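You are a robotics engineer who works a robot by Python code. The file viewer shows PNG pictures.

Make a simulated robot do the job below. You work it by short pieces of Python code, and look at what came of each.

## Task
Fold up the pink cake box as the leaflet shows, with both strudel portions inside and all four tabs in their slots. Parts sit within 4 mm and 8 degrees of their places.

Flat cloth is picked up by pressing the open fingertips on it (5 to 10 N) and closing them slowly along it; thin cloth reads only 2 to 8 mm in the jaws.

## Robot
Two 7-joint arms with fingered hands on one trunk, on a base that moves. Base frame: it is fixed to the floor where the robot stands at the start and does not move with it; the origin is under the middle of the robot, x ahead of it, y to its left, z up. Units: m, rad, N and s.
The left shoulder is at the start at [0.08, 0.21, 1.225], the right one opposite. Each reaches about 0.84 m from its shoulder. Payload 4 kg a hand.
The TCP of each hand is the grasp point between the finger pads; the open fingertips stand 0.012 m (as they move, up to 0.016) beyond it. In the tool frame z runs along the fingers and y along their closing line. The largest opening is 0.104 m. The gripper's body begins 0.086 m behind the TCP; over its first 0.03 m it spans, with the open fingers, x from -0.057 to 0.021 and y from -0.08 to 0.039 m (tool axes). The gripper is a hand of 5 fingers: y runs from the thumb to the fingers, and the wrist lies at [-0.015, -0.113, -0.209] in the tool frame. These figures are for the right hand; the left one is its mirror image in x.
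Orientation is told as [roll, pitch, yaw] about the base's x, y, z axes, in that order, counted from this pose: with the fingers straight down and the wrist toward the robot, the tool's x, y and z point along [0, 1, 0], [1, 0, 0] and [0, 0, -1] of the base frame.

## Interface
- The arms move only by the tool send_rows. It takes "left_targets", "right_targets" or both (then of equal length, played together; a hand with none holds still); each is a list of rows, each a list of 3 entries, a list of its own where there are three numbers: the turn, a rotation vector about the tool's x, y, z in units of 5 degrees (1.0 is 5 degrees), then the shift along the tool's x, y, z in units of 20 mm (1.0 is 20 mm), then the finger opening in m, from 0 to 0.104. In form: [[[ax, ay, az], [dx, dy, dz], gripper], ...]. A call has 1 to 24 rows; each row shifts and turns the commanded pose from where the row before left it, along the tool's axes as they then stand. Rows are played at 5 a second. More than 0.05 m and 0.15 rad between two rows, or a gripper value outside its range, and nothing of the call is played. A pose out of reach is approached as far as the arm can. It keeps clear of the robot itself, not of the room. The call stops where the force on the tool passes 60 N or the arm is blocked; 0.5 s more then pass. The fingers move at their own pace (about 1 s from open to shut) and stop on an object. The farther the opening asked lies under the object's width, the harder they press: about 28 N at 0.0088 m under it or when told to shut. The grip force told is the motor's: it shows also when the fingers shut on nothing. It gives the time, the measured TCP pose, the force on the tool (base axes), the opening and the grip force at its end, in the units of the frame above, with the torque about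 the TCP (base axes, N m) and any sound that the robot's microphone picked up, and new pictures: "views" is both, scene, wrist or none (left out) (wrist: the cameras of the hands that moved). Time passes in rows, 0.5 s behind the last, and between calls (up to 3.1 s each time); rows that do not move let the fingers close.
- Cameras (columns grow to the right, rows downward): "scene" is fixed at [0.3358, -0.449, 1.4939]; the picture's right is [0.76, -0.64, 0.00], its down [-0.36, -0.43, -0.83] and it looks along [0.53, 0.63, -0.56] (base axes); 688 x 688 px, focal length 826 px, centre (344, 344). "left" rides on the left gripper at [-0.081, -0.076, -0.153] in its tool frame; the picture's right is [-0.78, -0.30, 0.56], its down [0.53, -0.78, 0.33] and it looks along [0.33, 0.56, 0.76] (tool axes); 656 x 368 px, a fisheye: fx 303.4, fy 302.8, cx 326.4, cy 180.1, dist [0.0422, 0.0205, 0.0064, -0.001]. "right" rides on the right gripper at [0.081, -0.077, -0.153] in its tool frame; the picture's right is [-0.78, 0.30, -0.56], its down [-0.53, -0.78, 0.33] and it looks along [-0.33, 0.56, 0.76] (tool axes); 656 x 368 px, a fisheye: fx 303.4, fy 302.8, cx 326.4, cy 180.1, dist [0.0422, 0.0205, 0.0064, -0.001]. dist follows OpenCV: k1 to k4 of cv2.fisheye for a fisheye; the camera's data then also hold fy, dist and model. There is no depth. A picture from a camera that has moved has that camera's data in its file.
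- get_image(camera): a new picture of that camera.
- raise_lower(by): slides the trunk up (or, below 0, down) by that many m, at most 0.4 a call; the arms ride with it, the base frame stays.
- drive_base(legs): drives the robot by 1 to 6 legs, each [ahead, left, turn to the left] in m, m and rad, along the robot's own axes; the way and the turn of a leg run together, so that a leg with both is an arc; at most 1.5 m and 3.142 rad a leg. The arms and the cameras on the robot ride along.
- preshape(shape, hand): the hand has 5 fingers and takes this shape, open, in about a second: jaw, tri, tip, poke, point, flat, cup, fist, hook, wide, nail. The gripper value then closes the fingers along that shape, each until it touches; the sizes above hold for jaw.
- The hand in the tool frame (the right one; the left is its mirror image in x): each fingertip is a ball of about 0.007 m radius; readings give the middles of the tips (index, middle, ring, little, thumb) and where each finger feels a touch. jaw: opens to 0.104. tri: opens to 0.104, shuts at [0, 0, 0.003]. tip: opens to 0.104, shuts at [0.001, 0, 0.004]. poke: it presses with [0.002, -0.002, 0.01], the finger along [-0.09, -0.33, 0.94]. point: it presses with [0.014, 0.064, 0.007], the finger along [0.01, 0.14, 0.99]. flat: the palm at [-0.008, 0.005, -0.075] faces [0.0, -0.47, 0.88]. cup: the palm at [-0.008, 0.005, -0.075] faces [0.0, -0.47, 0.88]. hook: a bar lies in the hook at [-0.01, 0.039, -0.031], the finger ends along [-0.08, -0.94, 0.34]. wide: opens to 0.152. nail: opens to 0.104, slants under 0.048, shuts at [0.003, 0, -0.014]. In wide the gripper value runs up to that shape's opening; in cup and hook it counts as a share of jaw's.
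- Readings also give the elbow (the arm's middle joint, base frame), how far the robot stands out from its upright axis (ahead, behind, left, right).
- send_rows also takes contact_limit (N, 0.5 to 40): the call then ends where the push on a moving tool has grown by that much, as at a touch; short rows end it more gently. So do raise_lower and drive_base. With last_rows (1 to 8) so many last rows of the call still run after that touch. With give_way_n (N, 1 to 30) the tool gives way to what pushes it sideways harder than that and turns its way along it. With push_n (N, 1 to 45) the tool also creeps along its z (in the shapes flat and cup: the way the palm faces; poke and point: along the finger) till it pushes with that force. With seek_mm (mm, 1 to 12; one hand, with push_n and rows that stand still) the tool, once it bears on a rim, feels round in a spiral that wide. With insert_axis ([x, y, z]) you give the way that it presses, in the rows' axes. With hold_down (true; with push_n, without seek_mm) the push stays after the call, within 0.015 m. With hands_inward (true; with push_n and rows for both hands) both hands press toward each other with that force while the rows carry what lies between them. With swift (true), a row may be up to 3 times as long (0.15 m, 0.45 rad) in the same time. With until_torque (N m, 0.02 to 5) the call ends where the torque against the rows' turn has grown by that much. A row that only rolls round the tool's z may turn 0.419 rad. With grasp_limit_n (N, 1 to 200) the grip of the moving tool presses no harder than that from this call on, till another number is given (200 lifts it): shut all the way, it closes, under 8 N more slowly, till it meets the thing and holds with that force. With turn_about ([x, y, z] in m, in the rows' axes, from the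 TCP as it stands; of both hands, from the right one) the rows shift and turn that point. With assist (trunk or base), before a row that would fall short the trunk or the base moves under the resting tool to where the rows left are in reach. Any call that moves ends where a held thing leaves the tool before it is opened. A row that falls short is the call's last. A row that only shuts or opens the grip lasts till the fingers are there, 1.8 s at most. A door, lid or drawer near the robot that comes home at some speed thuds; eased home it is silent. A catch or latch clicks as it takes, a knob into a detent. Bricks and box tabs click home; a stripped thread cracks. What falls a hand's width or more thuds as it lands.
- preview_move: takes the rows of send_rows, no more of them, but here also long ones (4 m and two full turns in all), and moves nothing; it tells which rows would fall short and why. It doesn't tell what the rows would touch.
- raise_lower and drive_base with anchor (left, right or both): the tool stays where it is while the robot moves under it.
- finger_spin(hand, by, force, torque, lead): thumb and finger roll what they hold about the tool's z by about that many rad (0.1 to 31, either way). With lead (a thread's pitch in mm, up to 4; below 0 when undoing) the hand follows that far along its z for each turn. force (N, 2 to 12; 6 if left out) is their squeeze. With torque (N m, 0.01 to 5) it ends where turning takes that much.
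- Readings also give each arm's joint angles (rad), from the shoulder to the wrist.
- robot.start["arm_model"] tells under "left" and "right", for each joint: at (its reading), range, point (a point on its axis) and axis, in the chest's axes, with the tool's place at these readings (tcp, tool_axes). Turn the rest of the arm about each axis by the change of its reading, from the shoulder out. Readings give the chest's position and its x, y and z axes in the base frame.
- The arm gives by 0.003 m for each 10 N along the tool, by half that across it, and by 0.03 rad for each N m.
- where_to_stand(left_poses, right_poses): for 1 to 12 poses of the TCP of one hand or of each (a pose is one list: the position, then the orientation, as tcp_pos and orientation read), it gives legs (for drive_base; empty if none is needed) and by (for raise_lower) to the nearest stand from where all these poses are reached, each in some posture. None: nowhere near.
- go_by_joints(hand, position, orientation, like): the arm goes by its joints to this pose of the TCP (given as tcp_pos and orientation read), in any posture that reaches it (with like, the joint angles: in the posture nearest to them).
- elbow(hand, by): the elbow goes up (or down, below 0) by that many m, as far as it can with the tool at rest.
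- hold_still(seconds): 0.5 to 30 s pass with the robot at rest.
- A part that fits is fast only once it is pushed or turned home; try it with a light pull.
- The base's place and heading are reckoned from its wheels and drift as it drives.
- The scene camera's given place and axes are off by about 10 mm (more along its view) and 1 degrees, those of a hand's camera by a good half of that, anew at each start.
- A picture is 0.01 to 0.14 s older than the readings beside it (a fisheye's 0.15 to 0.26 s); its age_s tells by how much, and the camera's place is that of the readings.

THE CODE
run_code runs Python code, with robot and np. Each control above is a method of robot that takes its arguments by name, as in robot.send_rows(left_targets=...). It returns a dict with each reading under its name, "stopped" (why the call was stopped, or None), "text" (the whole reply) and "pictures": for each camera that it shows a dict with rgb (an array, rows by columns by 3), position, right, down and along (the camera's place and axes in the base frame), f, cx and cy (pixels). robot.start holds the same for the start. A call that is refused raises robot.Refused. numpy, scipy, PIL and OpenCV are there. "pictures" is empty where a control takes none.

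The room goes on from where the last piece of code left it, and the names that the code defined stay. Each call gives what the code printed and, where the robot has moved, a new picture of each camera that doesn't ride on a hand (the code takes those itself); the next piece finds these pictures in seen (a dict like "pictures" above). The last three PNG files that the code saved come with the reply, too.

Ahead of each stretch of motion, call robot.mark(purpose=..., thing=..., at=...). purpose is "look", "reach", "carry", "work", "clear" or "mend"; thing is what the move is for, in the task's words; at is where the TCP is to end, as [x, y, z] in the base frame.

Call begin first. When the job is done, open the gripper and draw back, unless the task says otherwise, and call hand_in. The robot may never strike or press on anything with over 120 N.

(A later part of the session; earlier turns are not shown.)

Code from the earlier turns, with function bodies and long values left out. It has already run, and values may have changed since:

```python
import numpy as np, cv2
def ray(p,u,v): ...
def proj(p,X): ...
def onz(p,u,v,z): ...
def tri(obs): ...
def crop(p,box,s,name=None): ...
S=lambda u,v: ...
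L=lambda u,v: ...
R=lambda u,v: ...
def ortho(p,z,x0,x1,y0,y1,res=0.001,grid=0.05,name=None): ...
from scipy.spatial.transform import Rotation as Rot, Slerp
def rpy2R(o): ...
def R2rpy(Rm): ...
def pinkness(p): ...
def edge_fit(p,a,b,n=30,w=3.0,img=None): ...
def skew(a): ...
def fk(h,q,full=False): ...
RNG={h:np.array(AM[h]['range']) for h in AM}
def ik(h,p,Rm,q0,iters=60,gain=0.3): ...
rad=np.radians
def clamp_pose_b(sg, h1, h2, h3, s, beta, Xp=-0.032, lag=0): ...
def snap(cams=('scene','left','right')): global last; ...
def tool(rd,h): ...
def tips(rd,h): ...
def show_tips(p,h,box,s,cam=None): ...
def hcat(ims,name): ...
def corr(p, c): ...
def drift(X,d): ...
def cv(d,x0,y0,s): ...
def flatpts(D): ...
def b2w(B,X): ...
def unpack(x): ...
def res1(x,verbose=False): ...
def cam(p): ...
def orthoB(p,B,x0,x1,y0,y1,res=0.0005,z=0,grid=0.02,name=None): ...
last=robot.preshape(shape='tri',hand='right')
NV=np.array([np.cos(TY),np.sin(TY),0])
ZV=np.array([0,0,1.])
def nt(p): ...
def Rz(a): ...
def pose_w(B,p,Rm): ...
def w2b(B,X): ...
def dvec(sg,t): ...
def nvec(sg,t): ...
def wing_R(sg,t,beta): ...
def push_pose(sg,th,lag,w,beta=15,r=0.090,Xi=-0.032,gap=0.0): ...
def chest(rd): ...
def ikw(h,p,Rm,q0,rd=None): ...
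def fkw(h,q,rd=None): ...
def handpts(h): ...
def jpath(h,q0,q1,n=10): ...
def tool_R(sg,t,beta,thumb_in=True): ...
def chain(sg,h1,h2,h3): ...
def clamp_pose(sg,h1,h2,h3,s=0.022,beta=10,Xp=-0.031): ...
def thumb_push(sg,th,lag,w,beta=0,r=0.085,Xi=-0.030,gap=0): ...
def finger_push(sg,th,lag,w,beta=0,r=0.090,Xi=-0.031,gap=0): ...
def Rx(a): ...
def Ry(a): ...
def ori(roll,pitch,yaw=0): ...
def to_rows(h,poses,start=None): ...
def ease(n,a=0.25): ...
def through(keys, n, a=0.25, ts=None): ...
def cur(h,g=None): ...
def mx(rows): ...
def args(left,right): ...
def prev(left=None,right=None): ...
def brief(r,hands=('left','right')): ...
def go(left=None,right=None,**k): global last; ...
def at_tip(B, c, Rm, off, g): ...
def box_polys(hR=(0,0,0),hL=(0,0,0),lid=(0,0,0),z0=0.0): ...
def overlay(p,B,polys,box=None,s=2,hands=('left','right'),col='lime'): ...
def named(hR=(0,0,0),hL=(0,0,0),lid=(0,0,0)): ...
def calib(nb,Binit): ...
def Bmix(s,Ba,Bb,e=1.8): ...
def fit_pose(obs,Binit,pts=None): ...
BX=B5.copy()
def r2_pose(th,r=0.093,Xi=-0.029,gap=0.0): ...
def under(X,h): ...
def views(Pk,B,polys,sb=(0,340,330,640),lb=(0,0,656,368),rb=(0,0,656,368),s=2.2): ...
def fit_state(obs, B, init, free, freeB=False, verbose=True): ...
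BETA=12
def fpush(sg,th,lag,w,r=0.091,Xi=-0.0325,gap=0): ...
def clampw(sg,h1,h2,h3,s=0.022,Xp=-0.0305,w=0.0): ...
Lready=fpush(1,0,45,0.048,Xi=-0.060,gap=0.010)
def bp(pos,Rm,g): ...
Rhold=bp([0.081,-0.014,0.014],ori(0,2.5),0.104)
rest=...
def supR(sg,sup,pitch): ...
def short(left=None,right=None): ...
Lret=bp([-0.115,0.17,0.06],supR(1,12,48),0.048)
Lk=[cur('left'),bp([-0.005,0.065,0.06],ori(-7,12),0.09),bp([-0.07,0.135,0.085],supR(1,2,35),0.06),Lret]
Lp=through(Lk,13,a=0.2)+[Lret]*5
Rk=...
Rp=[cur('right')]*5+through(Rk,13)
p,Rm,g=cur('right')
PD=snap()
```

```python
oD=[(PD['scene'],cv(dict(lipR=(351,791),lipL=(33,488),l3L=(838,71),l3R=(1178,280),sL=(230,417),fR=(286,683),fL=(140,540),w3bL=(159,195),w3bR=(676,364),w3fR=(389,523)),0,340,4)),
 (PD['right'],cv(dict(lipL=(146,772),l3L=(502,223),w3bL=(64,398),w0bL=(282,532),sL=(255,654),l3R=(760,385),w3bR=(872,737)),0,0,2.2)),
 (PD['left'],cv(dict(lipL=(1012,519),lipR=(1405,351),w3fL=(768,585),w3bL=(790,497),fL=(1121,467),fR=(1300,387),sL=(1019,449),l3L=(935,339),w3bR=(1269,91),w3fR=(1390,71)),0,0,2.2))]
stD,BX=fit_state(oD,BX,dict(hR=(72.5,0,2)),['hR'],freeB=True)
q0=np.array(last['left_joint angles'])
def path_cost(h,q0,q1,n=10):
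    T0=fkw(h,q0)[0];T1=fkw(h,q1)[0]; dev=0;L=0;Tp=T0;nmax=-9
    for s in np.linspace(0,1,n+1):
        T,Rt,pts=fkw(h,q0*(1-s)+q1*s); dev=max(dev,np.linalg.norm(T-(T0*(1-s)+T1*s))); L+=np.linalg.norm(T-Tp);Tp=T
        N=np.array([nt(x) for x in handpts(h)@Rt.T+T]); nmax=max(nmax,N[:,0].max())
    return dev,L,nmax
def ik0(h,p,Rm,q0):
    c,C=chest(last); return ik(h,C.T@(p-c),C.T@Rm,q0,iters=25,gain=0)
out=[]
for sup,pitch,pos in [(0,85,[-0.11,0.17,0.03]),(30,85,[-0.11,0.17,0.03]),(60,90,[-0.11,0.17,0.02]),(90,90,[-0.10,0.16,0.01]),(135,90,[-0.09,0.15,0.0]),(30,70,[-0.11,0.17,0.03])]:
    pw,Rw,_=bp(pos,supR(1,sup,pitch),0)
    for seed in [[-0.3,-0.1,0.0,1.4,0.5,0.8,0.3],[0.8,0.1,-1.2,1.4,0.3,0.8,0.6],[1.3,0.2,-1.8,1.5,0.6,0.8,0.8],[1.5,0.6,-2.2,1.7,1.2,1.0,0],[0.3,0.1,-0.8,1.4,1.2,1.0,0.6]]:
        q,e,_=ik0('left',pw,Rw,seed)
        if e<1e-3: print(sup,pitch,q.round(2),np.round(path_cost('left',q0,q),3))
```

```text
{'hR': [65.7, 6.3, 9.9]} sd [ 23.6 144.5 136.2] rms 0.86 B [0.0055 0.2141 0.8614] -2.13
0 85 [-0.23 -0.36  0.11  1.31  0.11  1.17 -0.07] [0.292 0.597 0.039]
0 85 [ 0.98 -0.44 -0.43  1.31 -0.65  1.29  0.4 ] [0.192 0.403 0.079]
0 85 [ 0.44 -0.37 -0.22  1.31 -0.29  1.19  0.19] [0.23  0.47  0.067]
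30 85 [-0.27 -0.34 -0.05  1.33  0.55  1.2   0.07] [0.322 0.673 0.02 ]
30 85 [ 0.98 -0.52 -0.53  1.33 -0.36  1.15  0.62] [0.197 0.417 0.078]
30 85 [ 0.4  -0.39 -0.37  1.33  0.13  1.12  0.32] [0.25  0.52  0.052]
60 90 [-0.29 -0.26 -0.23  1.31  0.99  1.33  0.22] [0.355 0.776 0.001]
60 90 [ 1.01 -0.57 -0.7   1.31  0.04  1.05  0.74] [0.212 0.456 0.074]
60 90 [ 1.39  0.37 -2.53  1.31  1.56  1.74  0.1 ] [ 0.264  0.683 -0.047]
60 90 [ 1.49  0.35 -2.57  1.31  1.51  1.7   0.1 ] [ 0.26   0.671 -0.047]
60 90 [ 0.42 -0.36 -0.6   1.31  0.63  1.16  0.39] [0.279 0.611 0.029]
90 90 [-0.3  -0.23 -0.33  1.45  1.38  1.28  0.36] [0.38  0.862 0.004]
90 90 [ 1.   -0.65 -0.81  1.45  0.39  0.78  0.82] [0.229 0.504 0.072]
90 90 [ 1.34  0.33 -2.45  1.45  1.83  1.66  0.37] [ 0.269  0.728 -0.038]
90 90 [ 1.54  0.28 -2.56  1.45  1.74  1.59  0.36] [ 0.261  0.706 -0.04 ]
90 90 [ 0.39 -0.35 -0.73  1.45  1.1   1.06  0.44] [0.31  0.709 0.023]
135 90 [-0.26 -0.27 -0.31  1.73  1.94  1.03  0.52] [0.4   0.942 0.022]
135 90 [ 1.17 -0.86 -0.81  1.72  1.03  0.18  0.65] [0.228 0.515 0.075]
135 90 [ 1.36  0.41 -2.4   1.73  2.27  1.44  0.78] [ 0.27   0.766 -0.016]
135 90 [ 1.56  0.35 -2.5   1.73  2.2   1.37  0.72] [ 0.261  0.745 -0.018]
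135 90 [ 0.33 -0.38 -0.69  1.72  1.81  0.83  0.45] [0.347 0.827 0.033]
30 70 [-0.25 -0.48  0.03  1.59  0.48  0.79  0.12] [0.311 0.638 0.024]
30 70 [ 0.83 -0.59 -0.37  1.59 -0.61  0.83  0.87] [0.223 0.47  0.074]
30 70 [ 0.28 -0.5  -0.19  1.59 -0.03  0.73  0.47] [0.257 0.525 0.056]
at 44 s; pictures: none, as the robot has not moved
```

```python
def ok(left=None,right=None):
    t,m=short(left,right); good=any('every row is in reach' in l for l in t) and all(a<=0.05 and b<=0.15 for a,b in m.values())
    if not good: print('PREVIEW',t,m)
    return good
def run(left=None,right=None,**k):
    if not ok(left,right): raise RuntimeError('not played')
    return go(left,right,**k)
Rh=bp([0.083,-0.015,0.017],ori(0,2.5),0.104)
robot.mark(purpose='reach',thing='floor of the cake box',at=list(Rh[0]))
r=run(right=through([cur('right'),bp([0.083,-0.017,0.06],ori(1,3),0.104),Rh],7,a=0.3))
p,Rm,g=cur('right'); r=go(right=[(p,Rm,g)]*4,push_n=9,hold_down=True)
print(w2b(BX,tips(last,'right')).round(4))
robot.mark(purpose='mend',thing='left side wall of the cake box',at=list(last['left_tcp_pos']))
r=robot.elbow(hand='left',by=-0.15); last={**last,**r}; brief(r); print(nt(last['left_elbow']))
Lready=fpush(1,0,45,0.048,Xi=-0.065,gap=0.010)
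q0=np.array(last['left_joint angles'])
q,e,pts=ik0('left',Lready[0],Lready[1],[q0[0],q0[1],q0[2],1.5,1.8,1.2,0.8]); print(q.round(2),e); jpath('left',q0,q)
```

```text
right miss mm [-1.  -0.   1.5] deg [ 0.2  0.1 -0.2]
t 46.1 stopped: None
  left nt [-0.0946  0.3792  0.923 ] F [0.1, 0.2, -0.2] T [-0.05, 0.0, 0.01] w 0.048 grip 0.1 q [1.648, 0.918, -2.564, 2.082, -1.145, -0.913, 2.018]
  right nt [0.0869 0.1962 0.8799] F [-0.7, 0.6, 0.5] T [-0.02, 0.01, 0.01] w 0.1032 grip 0.1 q [-0.522, 0.689, 0.147, 1.169, -0.372, -1.215, 0.431]
  > right joints allow a turn about the tool's z of: [1.222, -1.745]
  right miss mm [ 1.7  1.7 -7.6] deg [ 0.2  0.  -0.1]
t 47.4 stopped: None
  left nt [-0.095   0.3792  0.923 ] F [-1.0, -0.3, -0.2] T [0.02, 0.02, 0.01] w 0.048 grip 0.0 q [1.646, 0.918, -2.562, 2.08, -1.143, -0.913, 2.018]
  right nt [0.0888 0.1976 0.8723] F [0.5, 0.0, 6.8] T [-0.04, 0.42, -0.04] w 0.0964 grip 0.1 q [-0.517, 0.688, 0.148, 1.143, -0.37, -1.19, 0.436]
  > left_mean force: [0.03, -0.16, -0.05]
  > right_mean force: [0.35, 0.07, 4.05]
  > right_still pressing with: 9
  > right_touch: [-, -, -, -, [0.0008, -0.0641, 0.0066]]
  > right joints allow a turn about the tool's z of: [1.222, -1.745]
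[[ 0.1414 -0.0054  0.0092]
 [ 0.1412 -0.0228  0.0094]
 [ 0.0746 -0.0388  0.0659]
 [ 0.0735 -0.0489  0.0713]
 [ 0.023  -0.0135  0.0081]]
t 48.3 stopped: None
  left nt [-0.0952  0.3791  0.9232] F [0.0, -0.1, 0.2] T [-0.02, -0.01, 0.01] w 0.048 grip 0.1 q [1.646, 0.918, -2.562, 2.08, -1.143, -0.911, 2.018]
  right nt [0.0891 0.1977 0.8722] F [-1.4, -0.6, 9.9] T [-0.04, 0.34, 0.01] w 0.0965 grip 0.1 q [-0.517, 0.689, 0.148, 1.14, -0.37, -1.189, 0.436]
  > left hand out of reach, approached as far as the arm can: row 1
  > right_still pressing with: 9
  > right_touch: [-, [-0.0119, 0.0619, 0.0125], -, -, [0.0015, -0.0641, 0.0074]]
[-0.48004347  0.6617478   1.0587    ]
[ 1.66  0.13 -2.46  1.49  1.93  1.32  0.87] 3.4676540989838357e-16
0.0 tcp [-0.098  0.377  0.924] max n -0.047 min z 0.875 t 0.29 0.45 wrist [-0.32  0.41  0.99] elbow [-0.48  0.66  1.06]
0.1 tcp [-0.121  0.326  0.861] max n -0.063 min z 0.824 t 0.28 0.41 wrist [-0.32  0.4   0.98] elbow [-0.48  0.64  1.04]
0.2 tcp [-0.152  0.263  0.835] max n -0.091 min z 0.811 t 0.25 0.37 wrist [-0.31  0.39  0.96] elbow [-0.48  0.63  1.02]
0.3 tcp [-0.174  0.202  0.848] max n -0.113 min z 0.831 t 0.19 0.32 wrist [-0.3   0.37  0.95] elbow [-0.48  0.61  1.  ]
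0.4 tcp [-0.177  0.159  0.889] max n -0.117 min z 0.855 t 0.15 0.28 wrist [-0.29  0.36  0.94] elbow [-0.48  0.59  0.99]
0.5 tcp [-0.158  0.144  0.942] max n -0.098 min z 0.885 t 0.13 0.29 wrist [-0.29  0.34  0.93] elbow [-0.48  0.57  0.97]
0.6 tcp [-0.122  0.162  0.987] max n -0.062 min z 0.904 t 0.14 0.31 wrist [-0.28  0.33  0.92] elbow [-0.48  0.55  0.96]
0.7 tcp [-0.08   0.207  1.004] max n -0.022 min z 0.907 t 0.17 0.34 wrist [-0.28  0.31  0.91] elbow [-0.47  0.53  0.95]
0.8 tcp [-0.047  0.267  0.986] max n 0.003 min z 0.881 t 0.23 0.35 wrist [-0.27  0.29  0.91] elbow [-0.47  0.51  0.94]
0.9 tcp [-0.035  0.324  0.933] max n -0.001 min z 0.833 t 0.25 0.38 wrist [-0.27  0.27  0.9 ] elbow [-0.47  0.49  0.94]
1.0 tcp [-0.055  0.363  0.858] max n -0.043 min z 0.777 t 0.25 0.41 wrist [-0.26  0.25  0.9 ] elbow [-0.47  0.46  0.93]
at 48 s; pictures: scene
```

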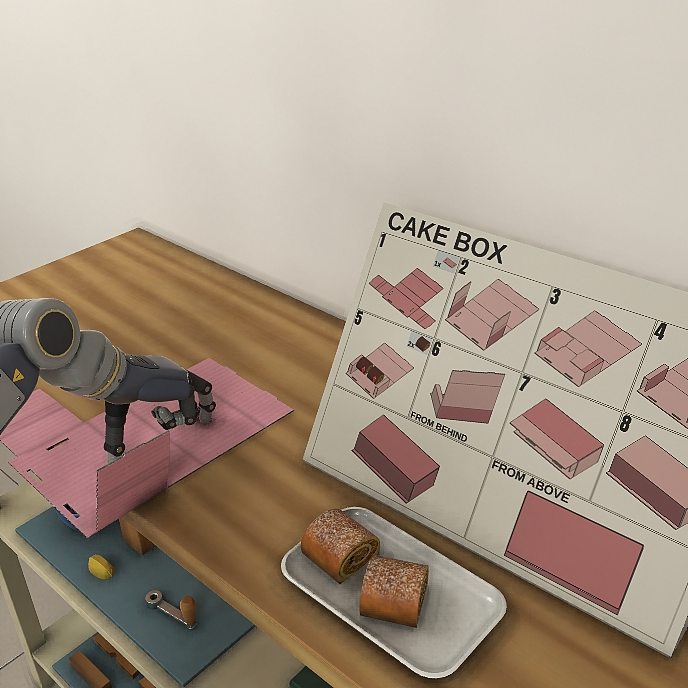

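```python
from scipy.optimize import minimize
def shifted(back,dz=0):
    rd=dict(last); rd['chest position']=np.array(last['chest position'])-back*NV+dz*ZV; return rd
def eval_path(h,q0,q1,rd,n=8):
    Ts=[];Ns=[];Rs=[]
    for s in np.linspace(0,1,n+1):
        T,Rt,pts=fkw(h,q0*(1-s)+q1*s,rd); Ts.append(T); Rs.append(Rt); Ns.append([nt(x) for x in handpts(h)@Rt.T+T])
    Ts=np.array(Ts); line=Ts[0]+(Ts[-1]-Ts[0])*np.linspace(0,1,n+1)[:,None]
    return Ts,np.array(Ns),Rs,pts,np.linalg.norm(Ts-line,axis=1).max()
def search(back,seed,sup):
    rd=shifted(back); Rg=Rz(BX[3])@supR(1,sup,88)
    def cost(q):
        Ts,Ns,Rs,pts,dev=eval_path('left',q0,q,rd); Lg=np.linalg.norm(np.diff(Ts,axis=0),axis=1).sum()
        e=w2b(BX,Ts[-1]); c=Lg+np.linalg.norm(e-[-0.065,0.15,0.0])+0.25*Rot.from_matrix(Rs[-1]@Rg.T).magnitude()
        pen=lambda v:20*np.maximum(v,0).max()**2*10
        return c+pen(np.array([0.5-q[5]]))*0.1+pen(np.abs(q[[0,2]])-[0.9,1.3])*0.1+pen(Ns[:,:,0]+0.05)+pen(0.25-Ns[:,:,1])*0.3+pen(np.array([0.42-nt(pts[3])[1]]))+pen(np.array([min(Ts[0,2],Ts[-1,2])-0.04-Ts[:,2].min()]))
    s=minimize(cost,seed,method='SLSQP',bounds=RNG['left'],options=dict(maxiter=60)); return s.x,s.fun,rd
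for back in (0,0.09):
    for sup in (30,90):
        q,f,rd=search(back,[0.5,0.2,-0.8,1.4,0.6,0.7,0.6],sup); Ts,Ns,Rs,pts,dev=eval_path('left',q0,q,rd)
        print(back,sup,q.round(2),'cost %.2f dev %.3f'%(f,dev),'end',w2b(BX,Ts[-1]).round(3),'angle off',np.degrees(Rot.from_matrix(Rs[-1]@(Rz(BX[3])@supR(1,sup,88)).T).as_rotvec()).round(0),'elbow',nt(pts[3]).round(2))
        print(np.array([nt(t) for t in Ts]).round(2).T)
```

```text
0 30 [ 0.89  0.02 -0.81  2.09 -1.73  0.58  2.01] cost 1.31 dev 0.162 end [-0.037  0.085  0.281] angle off [ 32.  10. -32.] elbow [-0.47  0.41  0.93]
[[-0.1  -0.06 -0.04 -0.03 -0.03 -0.03 -0.03 -0.03 -0.03]
 [ 0.38  0.32  0.29  0.26  0.26  0.26  0.27  0.29  0.3 ]
 [ 0.92  1.    1.07  1.13  1.17  1.19  1.2   1.18  1.14]]
0 90 [ 0.88  0.18 -0.57  2.3  -2.14  0.74  2.46] cost 1.50 dev 0.203 end [-0.057  0.17   0.34 ] angle off [ 99.  11. -26.] elbow [-0.44  0.45  0.93]
[[-0.1  -0.06 -0.05 -0.05 -0.06 -0.06 -0.06 -0.05 -0.04]
 [ 0.38  0.32  0.29  0.27  0.27  0.28  0.31  0.34  0.39]
 [ 0.92  1.02  1.11  1.18  1.23  1.26  1.26  1.24  1.2 ]]
0.09 30 [ 0.91  0.22 -1.19  0.71  0.06  1.4   0.41] cost 0.49 dev 0.117 end [-0.111  0.135 -0.011] angle off [ 20.  -4. -24.] elbow [-0.52  0.47  0.93]
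[[-0.19 -0.16 -0.13 -0.11 -0.09 -0.08 -0.08 -0.08 -0.1 ]
 [ 0.38  0.35  0.33  0.3   0.28  0.27  0.28  0.31  0.35]
 [ 0.92  0.88  0.84  0.82  0.82  0.83  0.85  0.86  0.85]]
0.09 90 [ 0.91  0.24 -1.31  0.62  0.15  1.34  1.36] cost 0.64 dev 0.120 end [-0.135  0.115 -0.037] angle off [ 27. -21. -46.] elbow [-0.52  0.47  0.93]
[[-0.19 -0.16 -0.14 -0.12 -0.11 -0.1  -0.1  -0.1  -0.12]
 [ 0.38  0.35  0.32  0.3   0.27  0.26  0.27  0.29  0.33]
 [ 0.92  0.87  0.83  0.8   0.8   0.81  0.82  0.83  0.82]]
at 48 s; pictures: none, as the robot has not moved
```

```python
robot.mark(purpose='mend',thing='left side wall of the cake box',at=list(np.array(last['left_tcp_pos'])-0.085*NV))
r=robot.drive_base(legs=[[-0.085,0,0]],anchor='right'); last={**last,**r}; brief(r); print(last['robot x, y, heading'],last['chest position'])
q0=np.array(last['left_joint angles'])
q1,f,rd=search(0,[0.91,0.22,-1.19,0.71,0.06,1.4,0.41],30); print(q1.round(2),f); jpath('left',q0,q1)
PE=snap(); views(PE,BX,box_polys(hR=(72.5,0,2)))
```

```text
t 51.1 stopped: None
  left nt [-0.1818  0.3802  0.9247] F [-0.3, 0.3, -0.3] T [-0.02, 0.03, -0.02] w 0.048 grip 0.0 q [1.646, 0.918, -2.562, 2.08, -1.143, -0.911, 2.018]
  right nt [0.0887 0.196  0.8723] F [-1.4, 0.0, 9.4] T [-0.03, 0.47, 0.0] w 0.0947 grip 0.0 q [-0.412, 0.993, 0.14, 0.621, -0.389, -0.977, 0.445]
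  > right_still pressing with: 9
  > right_touch: [-, [-0.0119, 0.0611, 0.0119], -, -, [0.0036, -0.065, 0.0067]]
[-0.0429, 0.1981, 0.124] [-0.0414, 0.2002, 1.2251]
[ 0.91  0.23 -1.21  0.69  0.07  1.43  0.41] 0.500389892524348
0.0 tcp [-0.184  0.378  0.924] max n -0.133 min z 0.875 t 0.29 0.45 wrist [-0.41  0.41  0.99] elbow [-0.57  0.66  1.06]
0.1 tcp [-0.158  0.358  0.882] max n -0.105 min z 0.835 t 0.29 0.44 wrist [-0.37  0.42  0.97] elbow [-0.55  0.65  1.04]
0.2 tcp [-0.137  0.338  0.849] max n -0.084 min z 0.805 t 0.29 0.43 wrist [-0.34  0.42  0.95] elbow [-0.54  0.63  1.02]
0.3 tcp [-0.119  0.318  0.827] max n -0.068 min z 0.785 t 0.3 0.43 wrist [-0.3   0.43  0.93] elbow [-0.52  0.62  1.01]
0.4 tcp [-0.105  0.298  0.817] max n -0.057 min z 0.773 t 0.27 0.42 wrist [-0.27  0.43  0.92] elbow [-0.51  0.6   0.99]
0.5 tcp [-0.093  0.281  0.818] max n -0.049 min z 0.771 t 0.25 0.41 wrist [-0.25  0.44  0.9 ] elbow [-0.51  0.58  0.98]
0.6 tcp [-0.084  0.272  0.827] max n -0.044 min z 0.775 t 0.24 0.41 wrist [-0.24  0.45  0.87] elbow [-0.5   0.56  0.97]
0.7 tcp [-0.077  0.273  0.839] max n -0.043 min z 0.783 t 0.25 0.41 wrist [-0.23  0.45  0.84] elbow [-0.5   0.54  0.95]
0.8 tcp [-0.075  0.288  0.85 ] max n -0.046 min z 0.791 t 0.27 0.41 wrist [-0.24  0.46  0.81] elbow [-0.5   0.52  0.95]
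0.9 tcp [-0.081  0.316  0.855] max n -0.059 min z 0.785 t 0.31 0.43 wrist [-0.26  0.45  0.77] elbow [-0.51  0.49  0.94]
1.0 tcp [-0.1    0.355  0.85 ] max n -0.085 min z 0.762 t 0.33 0.45 wrist [-0.29  0.45  0.74] elbow [-0.51  0.47  0.93]
at 52 s; pictures: scene, a.png, b.png, c.png
```

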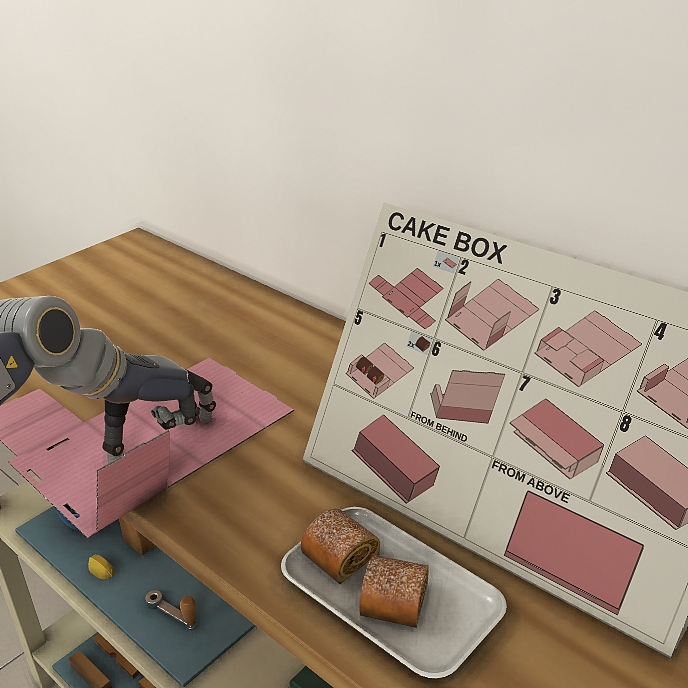

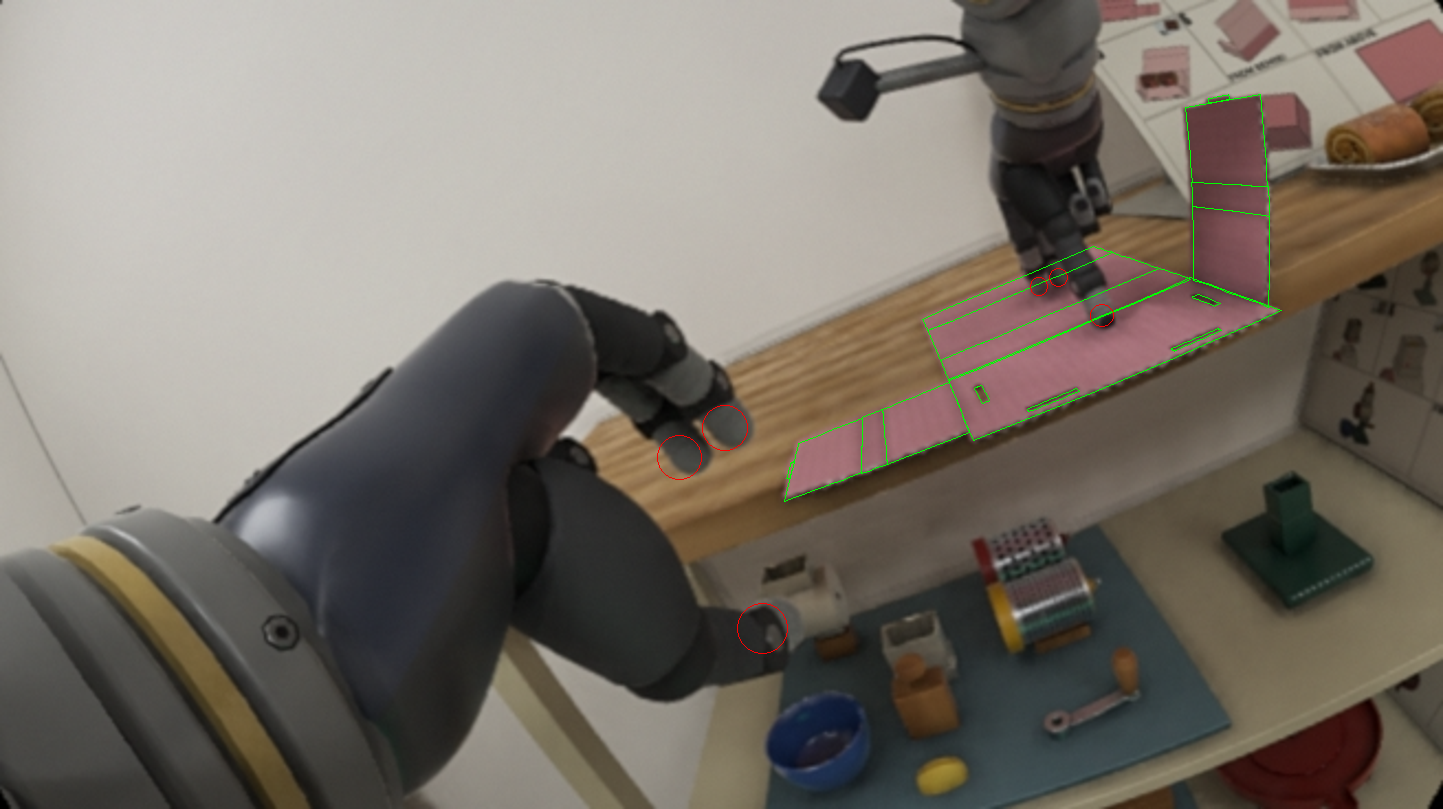

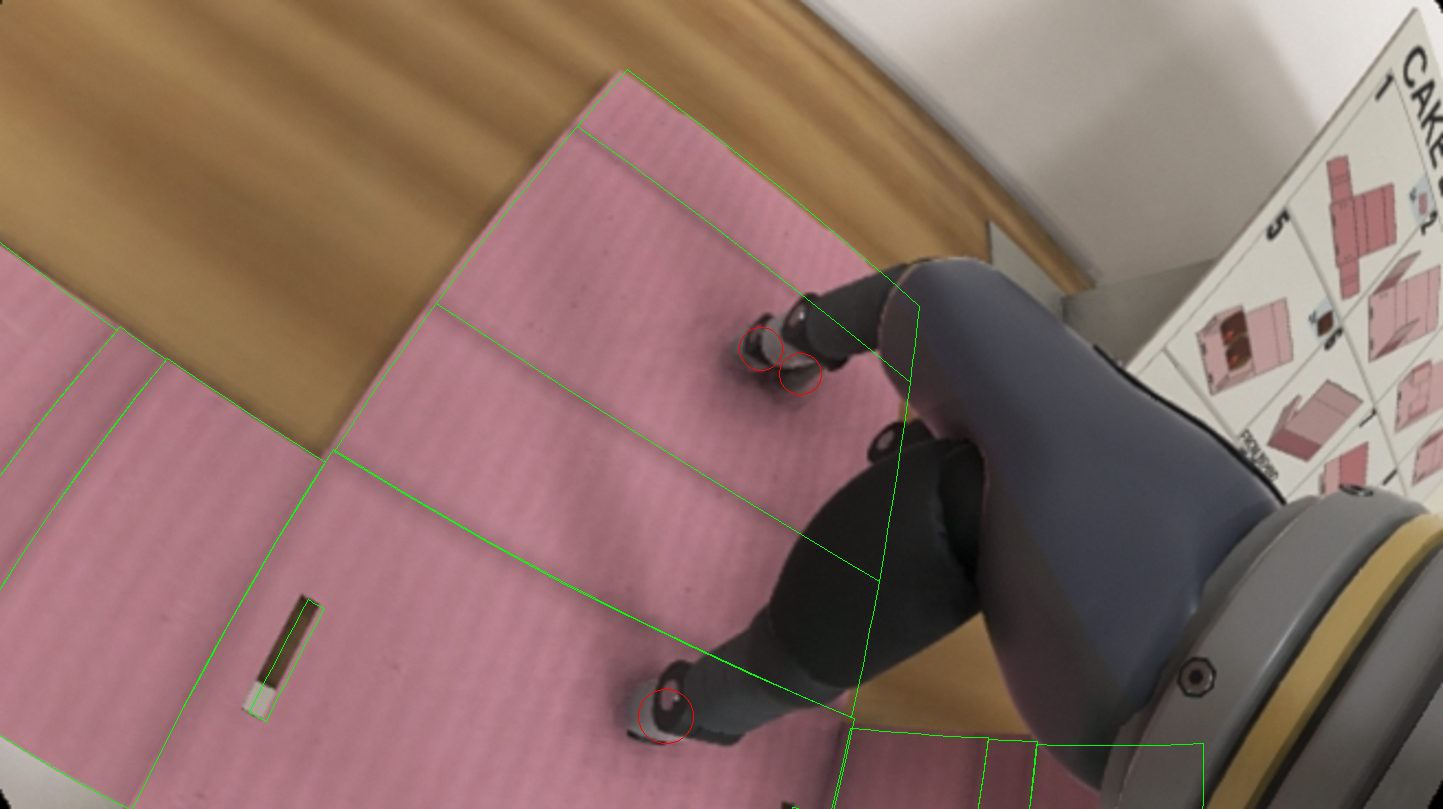

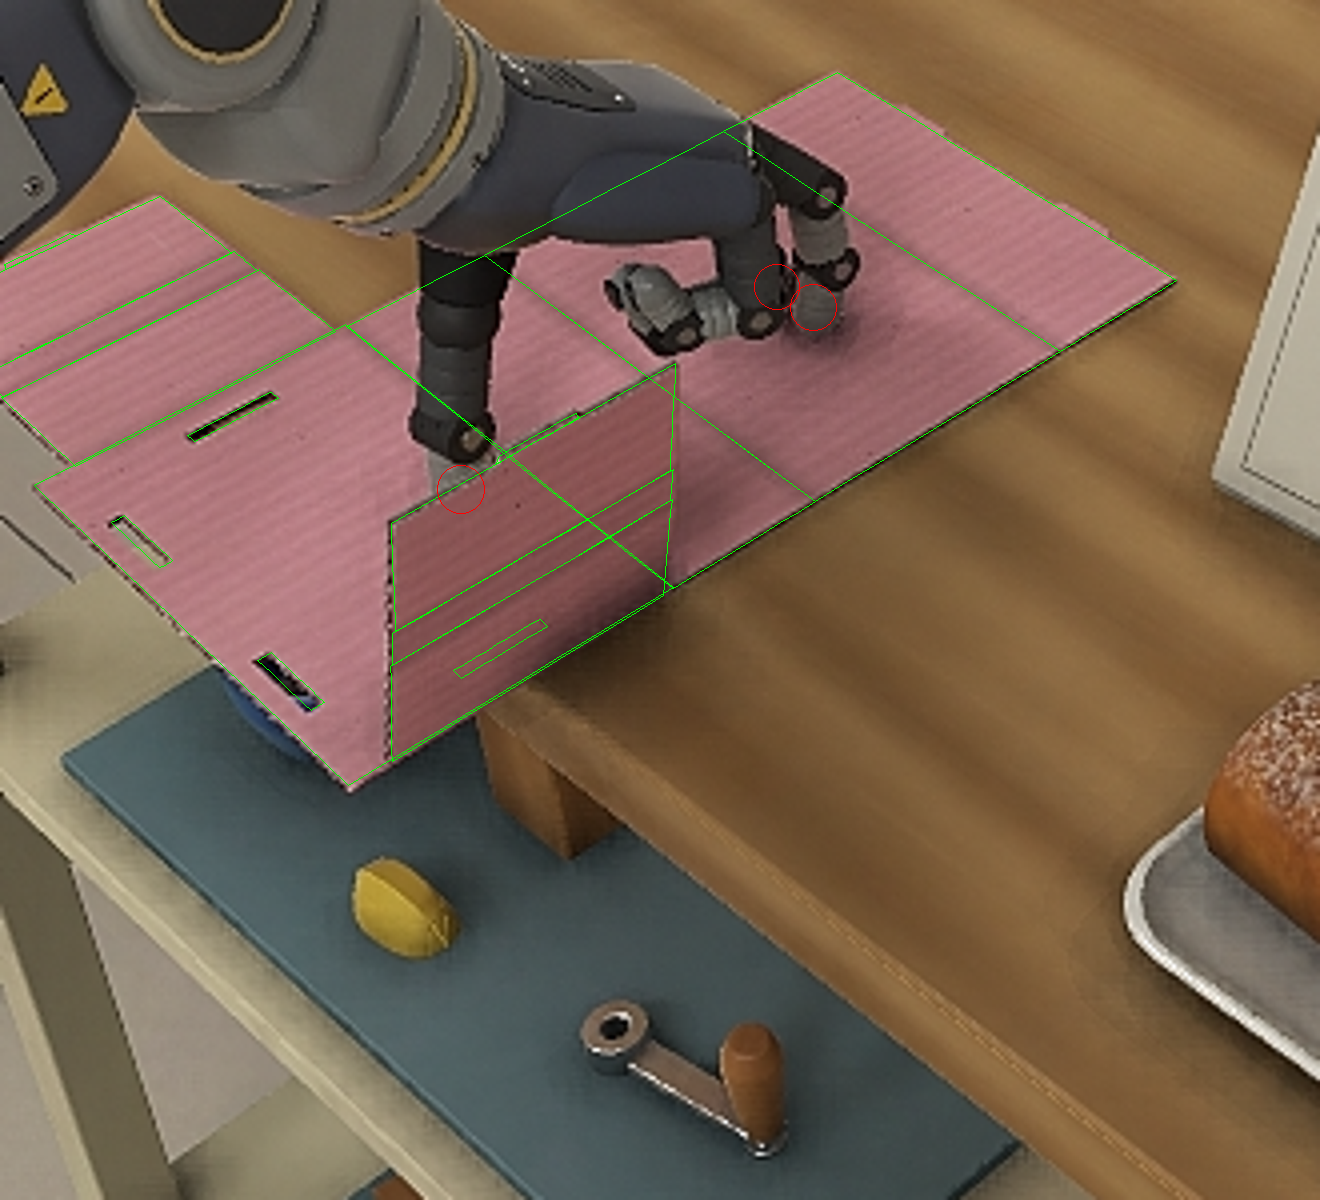

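```python
T1,R1,_=fkw('left',q1); T1=T1-0.02*NV
q1b,e,_=ik0('left',T1,R1,q1); print(q1b.round(2),e); jpath('left',q0,q1b)
robot.mark(purpose='reach',thing='left side wall of the cake box',at=list(Lready[0]))
r=robot.go_by_joints(hand='left',position=list(map(float,T1)),orientation=list(map(float,R2rpy(R1))),like=list(map(float,q1b))); last={**last,**r}; brief(r)
print(nt(last['left_elbow']))
Lready=fpush(1,0,45,0.048,Xi=-0.058,gap=0.010)
Lp=through([cur('left'),bp([-0.085,0.15,-0.005],supR(1,80,92),0.048),Lready],16)
print(short(Lp+rest))
```

```text
[ 1.13  0.15 -1.27  0.76 -0.1   1.42  0.46] 4.2385012249710533e-16
0.0 tcp [-0.184  0.378  0.924] max n -0.133 min z 0.875 t 0.29 0.45 wrist [-0.41  0.41  0.99] elbow [-0.57  0.66  1.06]
0.1 tcp [-0.159  0.359  0.885] max n -0.106 min z 0.838 t 0.29 0.44 wrist [-0.37  0.42  0.97] elbow [-0.56  0.65  1.04]
0.2 tcp [-0.137  0.342  0.855] max n -0.084 min z 0.81 t 0.29 0.44 wrist [-0.34  0.42  0.95] elbow [-0.55  0.63  1.02]
0.3 tcp [-0.12   0.324  0.834] max n -0.069 min z 0.79 t 0.3 0.43 wrist [-0.31  0.43  0.94] elbow [-0.54  0.61  1.  ]
0.4 tcp [-0.107  0.308  0.823] max n -0.058 min z 0.778 t 0.28 0.43 wrist [-0.28  0.44  0.92] elbow [-0.53  0.59  0.98]
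0.5 tcp [-0.097  0.294  0.821] max n -0.052 min z 0.773 t 0.27 0.42 wrist [-0.26  0.45  0.9 ] elbow [-0.53  0.57  0.97]
0.6 tcp [-0.089  0.286  0.827] max n -0.049 min z 0.775 t 0.26 0.42 wrist [-0.25  0.45  0.87] elbow [-0.52  0.55  0.96]
0.7 tcp [-0.086  0.287  0.837] max n -0.051 min z 0.781 t 0.27 0.42 wrist [-0.25  0.46  0.84] elbow [-0.52  0.53  0.95]
0.8 tcp [-0.088  0.3    0.847] max n -0.059 min z 0.788 t 0.29 0.42 wrist [-0.26  0.46  0.81] elbow [-0.53  0.5   0.94]
0.9 tcp [-0.098  0.323  0.853] max n -0.076 min z 0.783 t 0.31 0.43 wrist [-0.28  0.46  0.77] elbow [-0.53  0.48  0.93]
1.0 tcp [-0.12   0.355  0.85 ] max n -0.105 min z 0.762 t 0.33 0.45 wrist [-0.31  0.45  0.74] elbow [-0.54  0.46  0.93]
Traceback (most recent call last):
  File "code41", line 5, in <module>
    r=robot.go_by_joints(hand='left',position=list(map(float,T1)),orientation=list(map(float,R2rpy(R1))),like=list(map(float,q1b))); last={**last,**r}; brief(r)
Refused: it found no way there; nothing moved
at 52 s; pictures: scene
```

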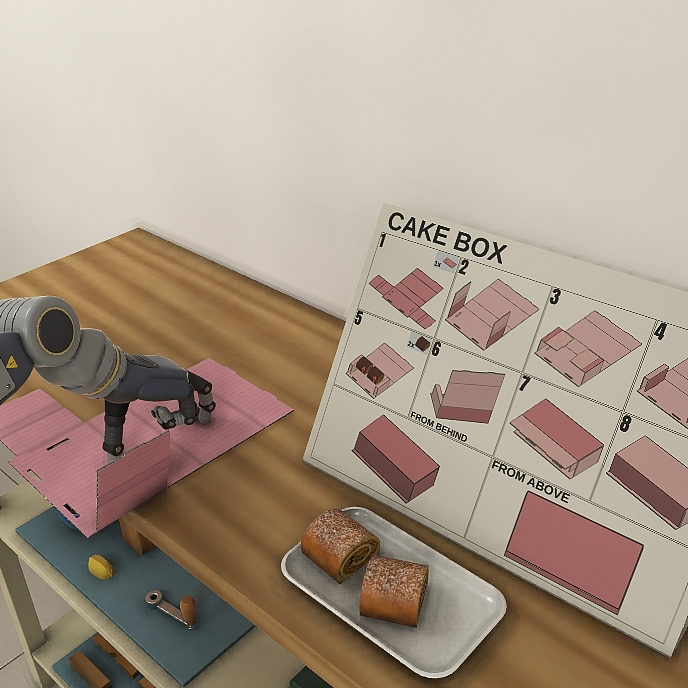

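```python
Lready=fpush(1,0,45,0.048,Xi=-0.058,gap=0.010)
rest=[fpush(1,0,45,0.048,gap=0.01),fpush(1,45,25,0.044),fpush(1,90,10,0.036),fpush(1,128,8,0.02),clampw(1,105,50,0),clampw(1,86,108,-3),clampw(1,90,85,35),clampw(1,92,75,68)]
def jposes(h,qa,qb,n,g):
    d=tool(last,h)[0]-fkw(h,np.array(last[h+'_joint angles']))[0]
    return [(fkw(h,qa+(qb-qa)*s)[0]+d,fkw(h,qa+(qb-qa)*s)[1],g) for s in np.linspace(0,1,n+1)[1:]]
for qb in [q1,q1b,np.array([0.6,0.3,-1.0,1.0,0.2,0.9,0.6]),np.array([0.2,0.3,-0.6,1.2,0.0,0.6,0.6])]:
    A=jposes('left',q0,qb,11,0.048)
    Lp=A+through([A[-1],bp([-0.085,0.15,-0.005],supR(1,80,92),0.048),Lready],5)
    print(qb.round(2),short(Lp+rest)[0])
```

```text
[ 0.91  0.23 -1.21  0.69  0.07  1.43  0.41] ['left hand would fall short: row 6, 7, 8, 9, 10, 11, 12, 13, 14, 15, 16, 17, 18, 19, 20, 21 (row 6: joint 7 at its end (1 is at the shoulder); short by 0.007 m and 0.052 rad; another posture of the arm reaches the last pose; with assist the robot looks for a place from which the rows are in reach)']
[ 1.13  0.15 -1.27  0.76 -0.1   1.42  0.46] ['left hand would fall short: row 7, 8, 9, 10, 11, 12, 13, 14, 15, 16, 17, 18, 19, 20, 21 (row 7: joint 7 at its end (1 is at the shoulder); short by 0.011 m and 0.157 rad; another posture of the arm reaches the last pose; with assist the robot looks for a place from which the rows are in reach)']
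[ 0.6  0.3 -1.   1.   0.2  0.9  0.6] ['every row is in reach']
[ 0.2  0.3 -0.6  1.2  0.   0.6  0.6] ['left hand would fall short: row 6, 7, 8, 9, 10, 11, 12, 13, 14, 15, 16, 17, 18, 19, 20, 21 (row 6: the arm would meet the other arm; short by 0.027 m and 0.087 rad; another posture of the arm reaches the last pose; with assist the robot looks for a place from which the rows are in reach)']
at 55 s; pictures: scene
```

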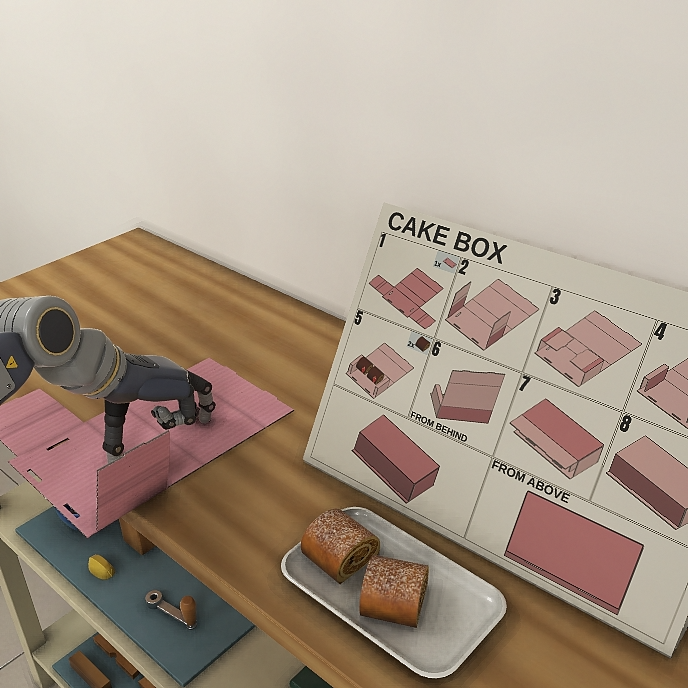

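```python
q0=np.array(last['left_joint angles'])
def desc(A):
    N=np.array([[nt(x) for x in np.vstack([np.array([[0,0.035,0.012],[0,-0.035,0.012],[0.05,0.035,-0.03],[-0.02,0.05,-0.03]]),handpts('left')[2:]])@Rm.T+p] for p,Rm,g in A])
    return N
qb=np.array([0.6,0.3,-1.0,1.0,0.2,0.9,0.6]); jpath('left',q0,qb)
for qb in [[0.6,0.3,-1.0,1.0,0.2,0.9,0.6],[0.7,0.2,-1.0,1.05,0.2,0.9,0.6],[0.7,0.2,-1.1,1.05,0.3,0.9,0.6],[0.8,0.15,-1.1,1.05,0.3,0.9,0.5],[0.7,0.15,-1.0,1.0,0.4,1.0,0.5],[0.6,0.15,-0.9,1.1,0.3,0.9,0.5],[0.8,0.1,-1.1,1.1,0.5,0.9,0.4],[0.7,0.25,-1.0,0.9,0.2,1.0,0.6],[0.7,0.25,-1.1,0.9,0.4,1.1,0.6]]:
    A=jposes('left',q0,np.array(qb),18,0.048); N=desc(A)
    Lp=A+[bp([-0.085,0.15,-0.005],supR(1,80,92),0.048),Lready]
    t=short(Lp+[rest[2],rest[3],rest[5],rest[7]])[0][0]
    print(qb,'max n %.3f min t %.2f'%(N[...,0].max(),N[...,1].min()),'end',nt(A[-1][0]).round(2),t[:110])
```

```text
0.0 tcp [-0.184  0.378  0.924] max n -0.133 min z 0.875 t 0.29 0.45 wrist [-0.41  0.41  0.99] elbow [-0.57  0.66  1.06]
0.1 tcp [-0.153  0.355  0.9  ] max n -0.101 min z 0.852 t 0.29 0.43 wrist [-0.37  0.41  0.98] elbow [-0.54  0.65  1.04]
0.2 tcp [-0.126  0.33   0.884] max n -0.073 min z 0.838 t 0.28 0.42 wrist [-0.33  0.41  0.97] elbow [-0.52  0.63  1.02]
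0.3 tcp [-0.102  0.303  0.878] max n -0.05 min z 0.832 t 0.27 0.41 wrist [-0.3   0.4   0.97] elbow [-0.51  0.62  1.01]
0.4 tcp [-0.082  0.275  0.88 ] max n -0.032 min z 0.834 t 0.26 0.39 wrist [-0.27  0.4   0.96] elbow [-0.49  0.6   0.99]
0.5 tcp [-0.065  0.25   0.89 ] max n -0.018 min z 0.842 t 0.23 0.37 wrist [-0.24  0.4   0.96] elbow [-0.48  0.58  0.98]
0.6 tcp [-0.05   0.232  0.906] max n -0.006 min z 0.854 t 0.21 0.36 wrist [-0.22  0.4   0.94] elbow [-0.47  0.56  0.97]
0.7 tcp [-0.037  0.225  0.923] max n 0.003 min z 0.869 t 0.21 0.35 wrist [-0.2   0.39  0.93] elbow [-0.47  0.53  0.96]
0.8 tcp [-0.026  0.231  0.937] max n 0.011 min z 0.881 t 0.22 0.35 wrist [-0.2   0.39  0.9 ] elbow [-0.47  0.51  0.95]
0.9 tcp [-0.018  0.251  0.942] max n 0.015 min z 0.868 t 0.23 0.36 wrist [-0.2   0.39  0.87] elbow [-0.47  0.49  0.94]
1.0 tcp [-0.016  0.286  0.934] max n 0.011 min z 0.844 t 0.26 0.39 wrist [-0.21  0.39  0.84] elbow [-0.48  0.47  0.94]
[0.6, 0.3, -1.0, 1.0, 0.2, 0.9, 0.6] max n 0.008 min t 0.21 end [-0.01  0.29  0.93] every row is in reach
[0.7, 0.2, -1.0, 1.05, 0.2, 0.9, 0.6] max n -0.001 min t 0.23 end [-0.03  0.32  0.92] every row is in reach
[0.7, 0.2, -1.1, 1.05, 0.3, 0.9, 0.6] max n -0.012 min t 0.20 end [-0.04  0.29  0.92] every row is in reach
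[0.8, 0.15, -1.1, 1.05, 0.3, 0.9, 0.5] max n -0.007 min t 0.23 end [-0.04  0.33  0.9 ] every row is in reach
[0.7, 0.15, -1.0, 1.0, 0.4, 1.0, 0.5] max n -0.004 min t 0.22 end [-0.04  0.35  0.9 ] every row is in reach
[0.6, 0.15, -0.9, 1.1, 0.3, 0.9, 0.5] max n -0.003 min t 0.21 end [-0.03  0.32  0.94] every row is in reach
[0.8, 0.1, -1.1, 1.1, 0.5, 0.9, 0.4] max n -0.006 min t 0.22 end [-0.04  0.35  0.9 ] every row is in reach
[0.7, 0.25, -1.0, 0.9, 0.2, 1.0, 0.6] max n 0.007 min t 0.25 end [-0.02  0.34  0.89] every row is in reach
[0.7, 0.25, -1.1, 0.9, 0.4, 1.1, 0.6] max n -0.006 min t 0.22 end [-0.04  0.34  0.91] every row is in reach
at 58 s; pictures: scene
```

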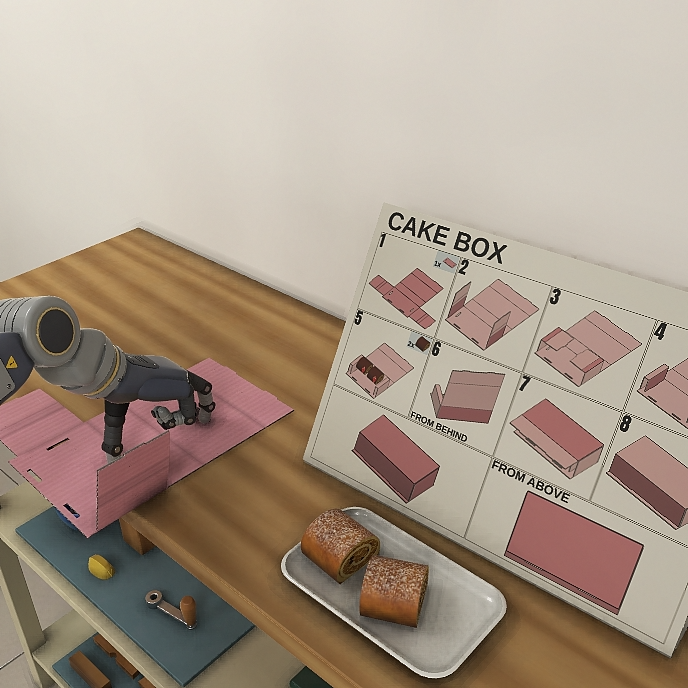

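```python
cands={}
for qb in [[0.7,0.2,-1.1,1.05,0.3,0.9,0.6],[0.8,0.1,-1.1,1.1,0.5,0.9,0.4],[0.7,0.15,-1.0,1.0,0.4,1.0,0.5],[0.7,0.1,-1.0,1.15,0.6,0.9,0.5]]:
  for back in (0.04,0.06,0.07):
    A=jposes('left',q0,np.array(qb),17,0.048); A=[(p-back*NV*min(1,(i+1)/12)**1.5,Rm,g) for i,(p,Rm,g) in enumerate(A)]; N=desc(A)
    Lp=A+[bp([-0.085,0.15,0.0],supR(1,80,92),0.048),Lready]
    t,m=short(Lp+[rest[1],rest[3],rest[4],rest[5],rest[7]]); cands[(tuple(qb),back)]=A
    print(qb,back,'max n %.3f min t %.2f'%(N[...,0].max(),N[...,1].min()),'end',nt(A[-1][0]).round(2),mx(to_rows('left',A)),t[0][:110])
```

```text
[0.7, 0.2, -1.1, 1.05, 0.3, 0.9, 0.6] 0.04 max n -0.052 min t 0.20 end [-0.08  0.29  0.92] (np.float64(0.0272), np.float64(0.128)) left hand would fall short: row 21, 22, 23, 24 (row 21: joint 1 at its end (1 is at the shoulder); short by 0.
[0.7, 0.2, -1.1, 1.05, 0.3, 0.9, 0.6] 0.06 max n -0.072 min t 0.20 end [-0.1   0.29  0.92] (np.float64(0.0272), np.float64(0.128)) left hand would fall short: row 12, 13, 14, 15, 16, 17, 18, 19, 20, 21, 22 (row 12: joint 7 at its end (1 is a
[0.7, 0.2, -1.1, 1.05, 0.3, 0.9, 0.6] 0.07 max n -0.082 min t 0.20 end [-0.11  0.29  0.92] (np.float64(0.0272), np.float64(0.128)) left hand would fall short: row 12, 13, 14, 15, 16, 17, 18, 19, 20, 21, 22 (row 12: joint 7 at its end (1 is a
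[0.8, 0.1, -1.1, 1.1, 0.5, 0.9, 0.4] 0.04 max n -0.046 min t 0.22 end [-0.08  0.35  0.9 ] (np.float64(0.0394), np.float64(0.154)) left hand would fall short: row 21, 22, 23, 24 (row 21: joint 1 at its end (1 is at the shoulder); short by 0.
[0.8, 0.1, -1.1, 1.1, 0.5, 0.9, 0.4] 0.06 max n -0.066 min t 0.22 end [-0.1   0.35  0.9 ] (np.float64(0.0394), np.float64(0.154)) left hand would fall short: row 12, 13, 14, 15, 16, 17, 18, 19, 20, 21, 22 (row 12: joint 7 at its end (1 is a
[0.8, 0.1, -1.1, 1.1, 0.5, 0.9, 0.4] 0.07 max n -0.076 min t 0.22 end [-0.11  0.35  0.9 ] (np.float64(0.0394), np.float64(0.154)) left hand would fall short: row 12, 13, 14, 15, 16, 17, 18, 19, 20, 21, 22 (row 12: joint 7 at its end (1 is a
[0.7, 0.15, -1.0, 1.0, 0.4, 1.0, 0.5] 0.04 max n -0.044 min t 0.22 end [-0.08  0.35  0.9 ] (np.float64(0.0381), np.float64(0.15)) left hand would fall short: row 21, 22, 23, 24 (row 21: joint 1 at its end (1 is at the shoulder); short by 0.
[0.7, 0.15, -1.0, 1.0, 0.4, 1.0, 0.5] 0.06 max n -0.064 min t 0.22 end [-0.1   0.35  0.9 ] (np.float64(0.0381), np.float64(0.15)) left hand would fall short: row 11, 12, 13, 14, 15, 16, 17, 18, 19, 20, 21, 22 (row 11: joint 7 at its end (1 
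[0.7, 0.15, -1.0, 1.0, 0.4, 1.0, 0.5] 0.07 max n -0.074 min t 0.22 end [-0.11  0.35  0.9 ] (np.float64(0.0381), np.float64(0.15)) left hand would fall short: row 11, 12, 13, 14, 15, 16, 17, 18, 19, 20, 21, 22 (row 11: joint 7 at its end (1 
[0.7, 0.1, -1.0, 1.15, 0.6, 0.9, 0.5] 0.04 max n -0.043 min t 0.20 end [-0.08  0.36  0.93] (np.float64(0.0444), np.float64(0.164)) left hand would fall short: row 21, 22, 23, 24 (row 21: joint 1 at its end (1 is at the shoulder); short by 0.
[0.7, 0.1, -1.0, 1.15, 0.6, 0.9, 0.5] 0.06 max n -0.063 min t 0.20 end [-0.1   0.36  0.93] (np.float64(0.0444), np.float64(0.164)) left hand would fall short: row 21, 22, 23, 24 (row 21: joint 1 at its end (1 is at the shoulder); short by 0.
[0.7, 0.1, -1.0, 1.15, 0.6, 0.9, 0.5] 0.07 max n -0.073 min t 0.20 end [-0.11  0.36  0.93] (np.float64(0.0444), np.float64(0.164)) left hand would fall short: row 21, 22, 23, 24 (row 21: joint 1 at its end (1 is at the shoulder); short by 0.
at 61 s; pictures: scene
```

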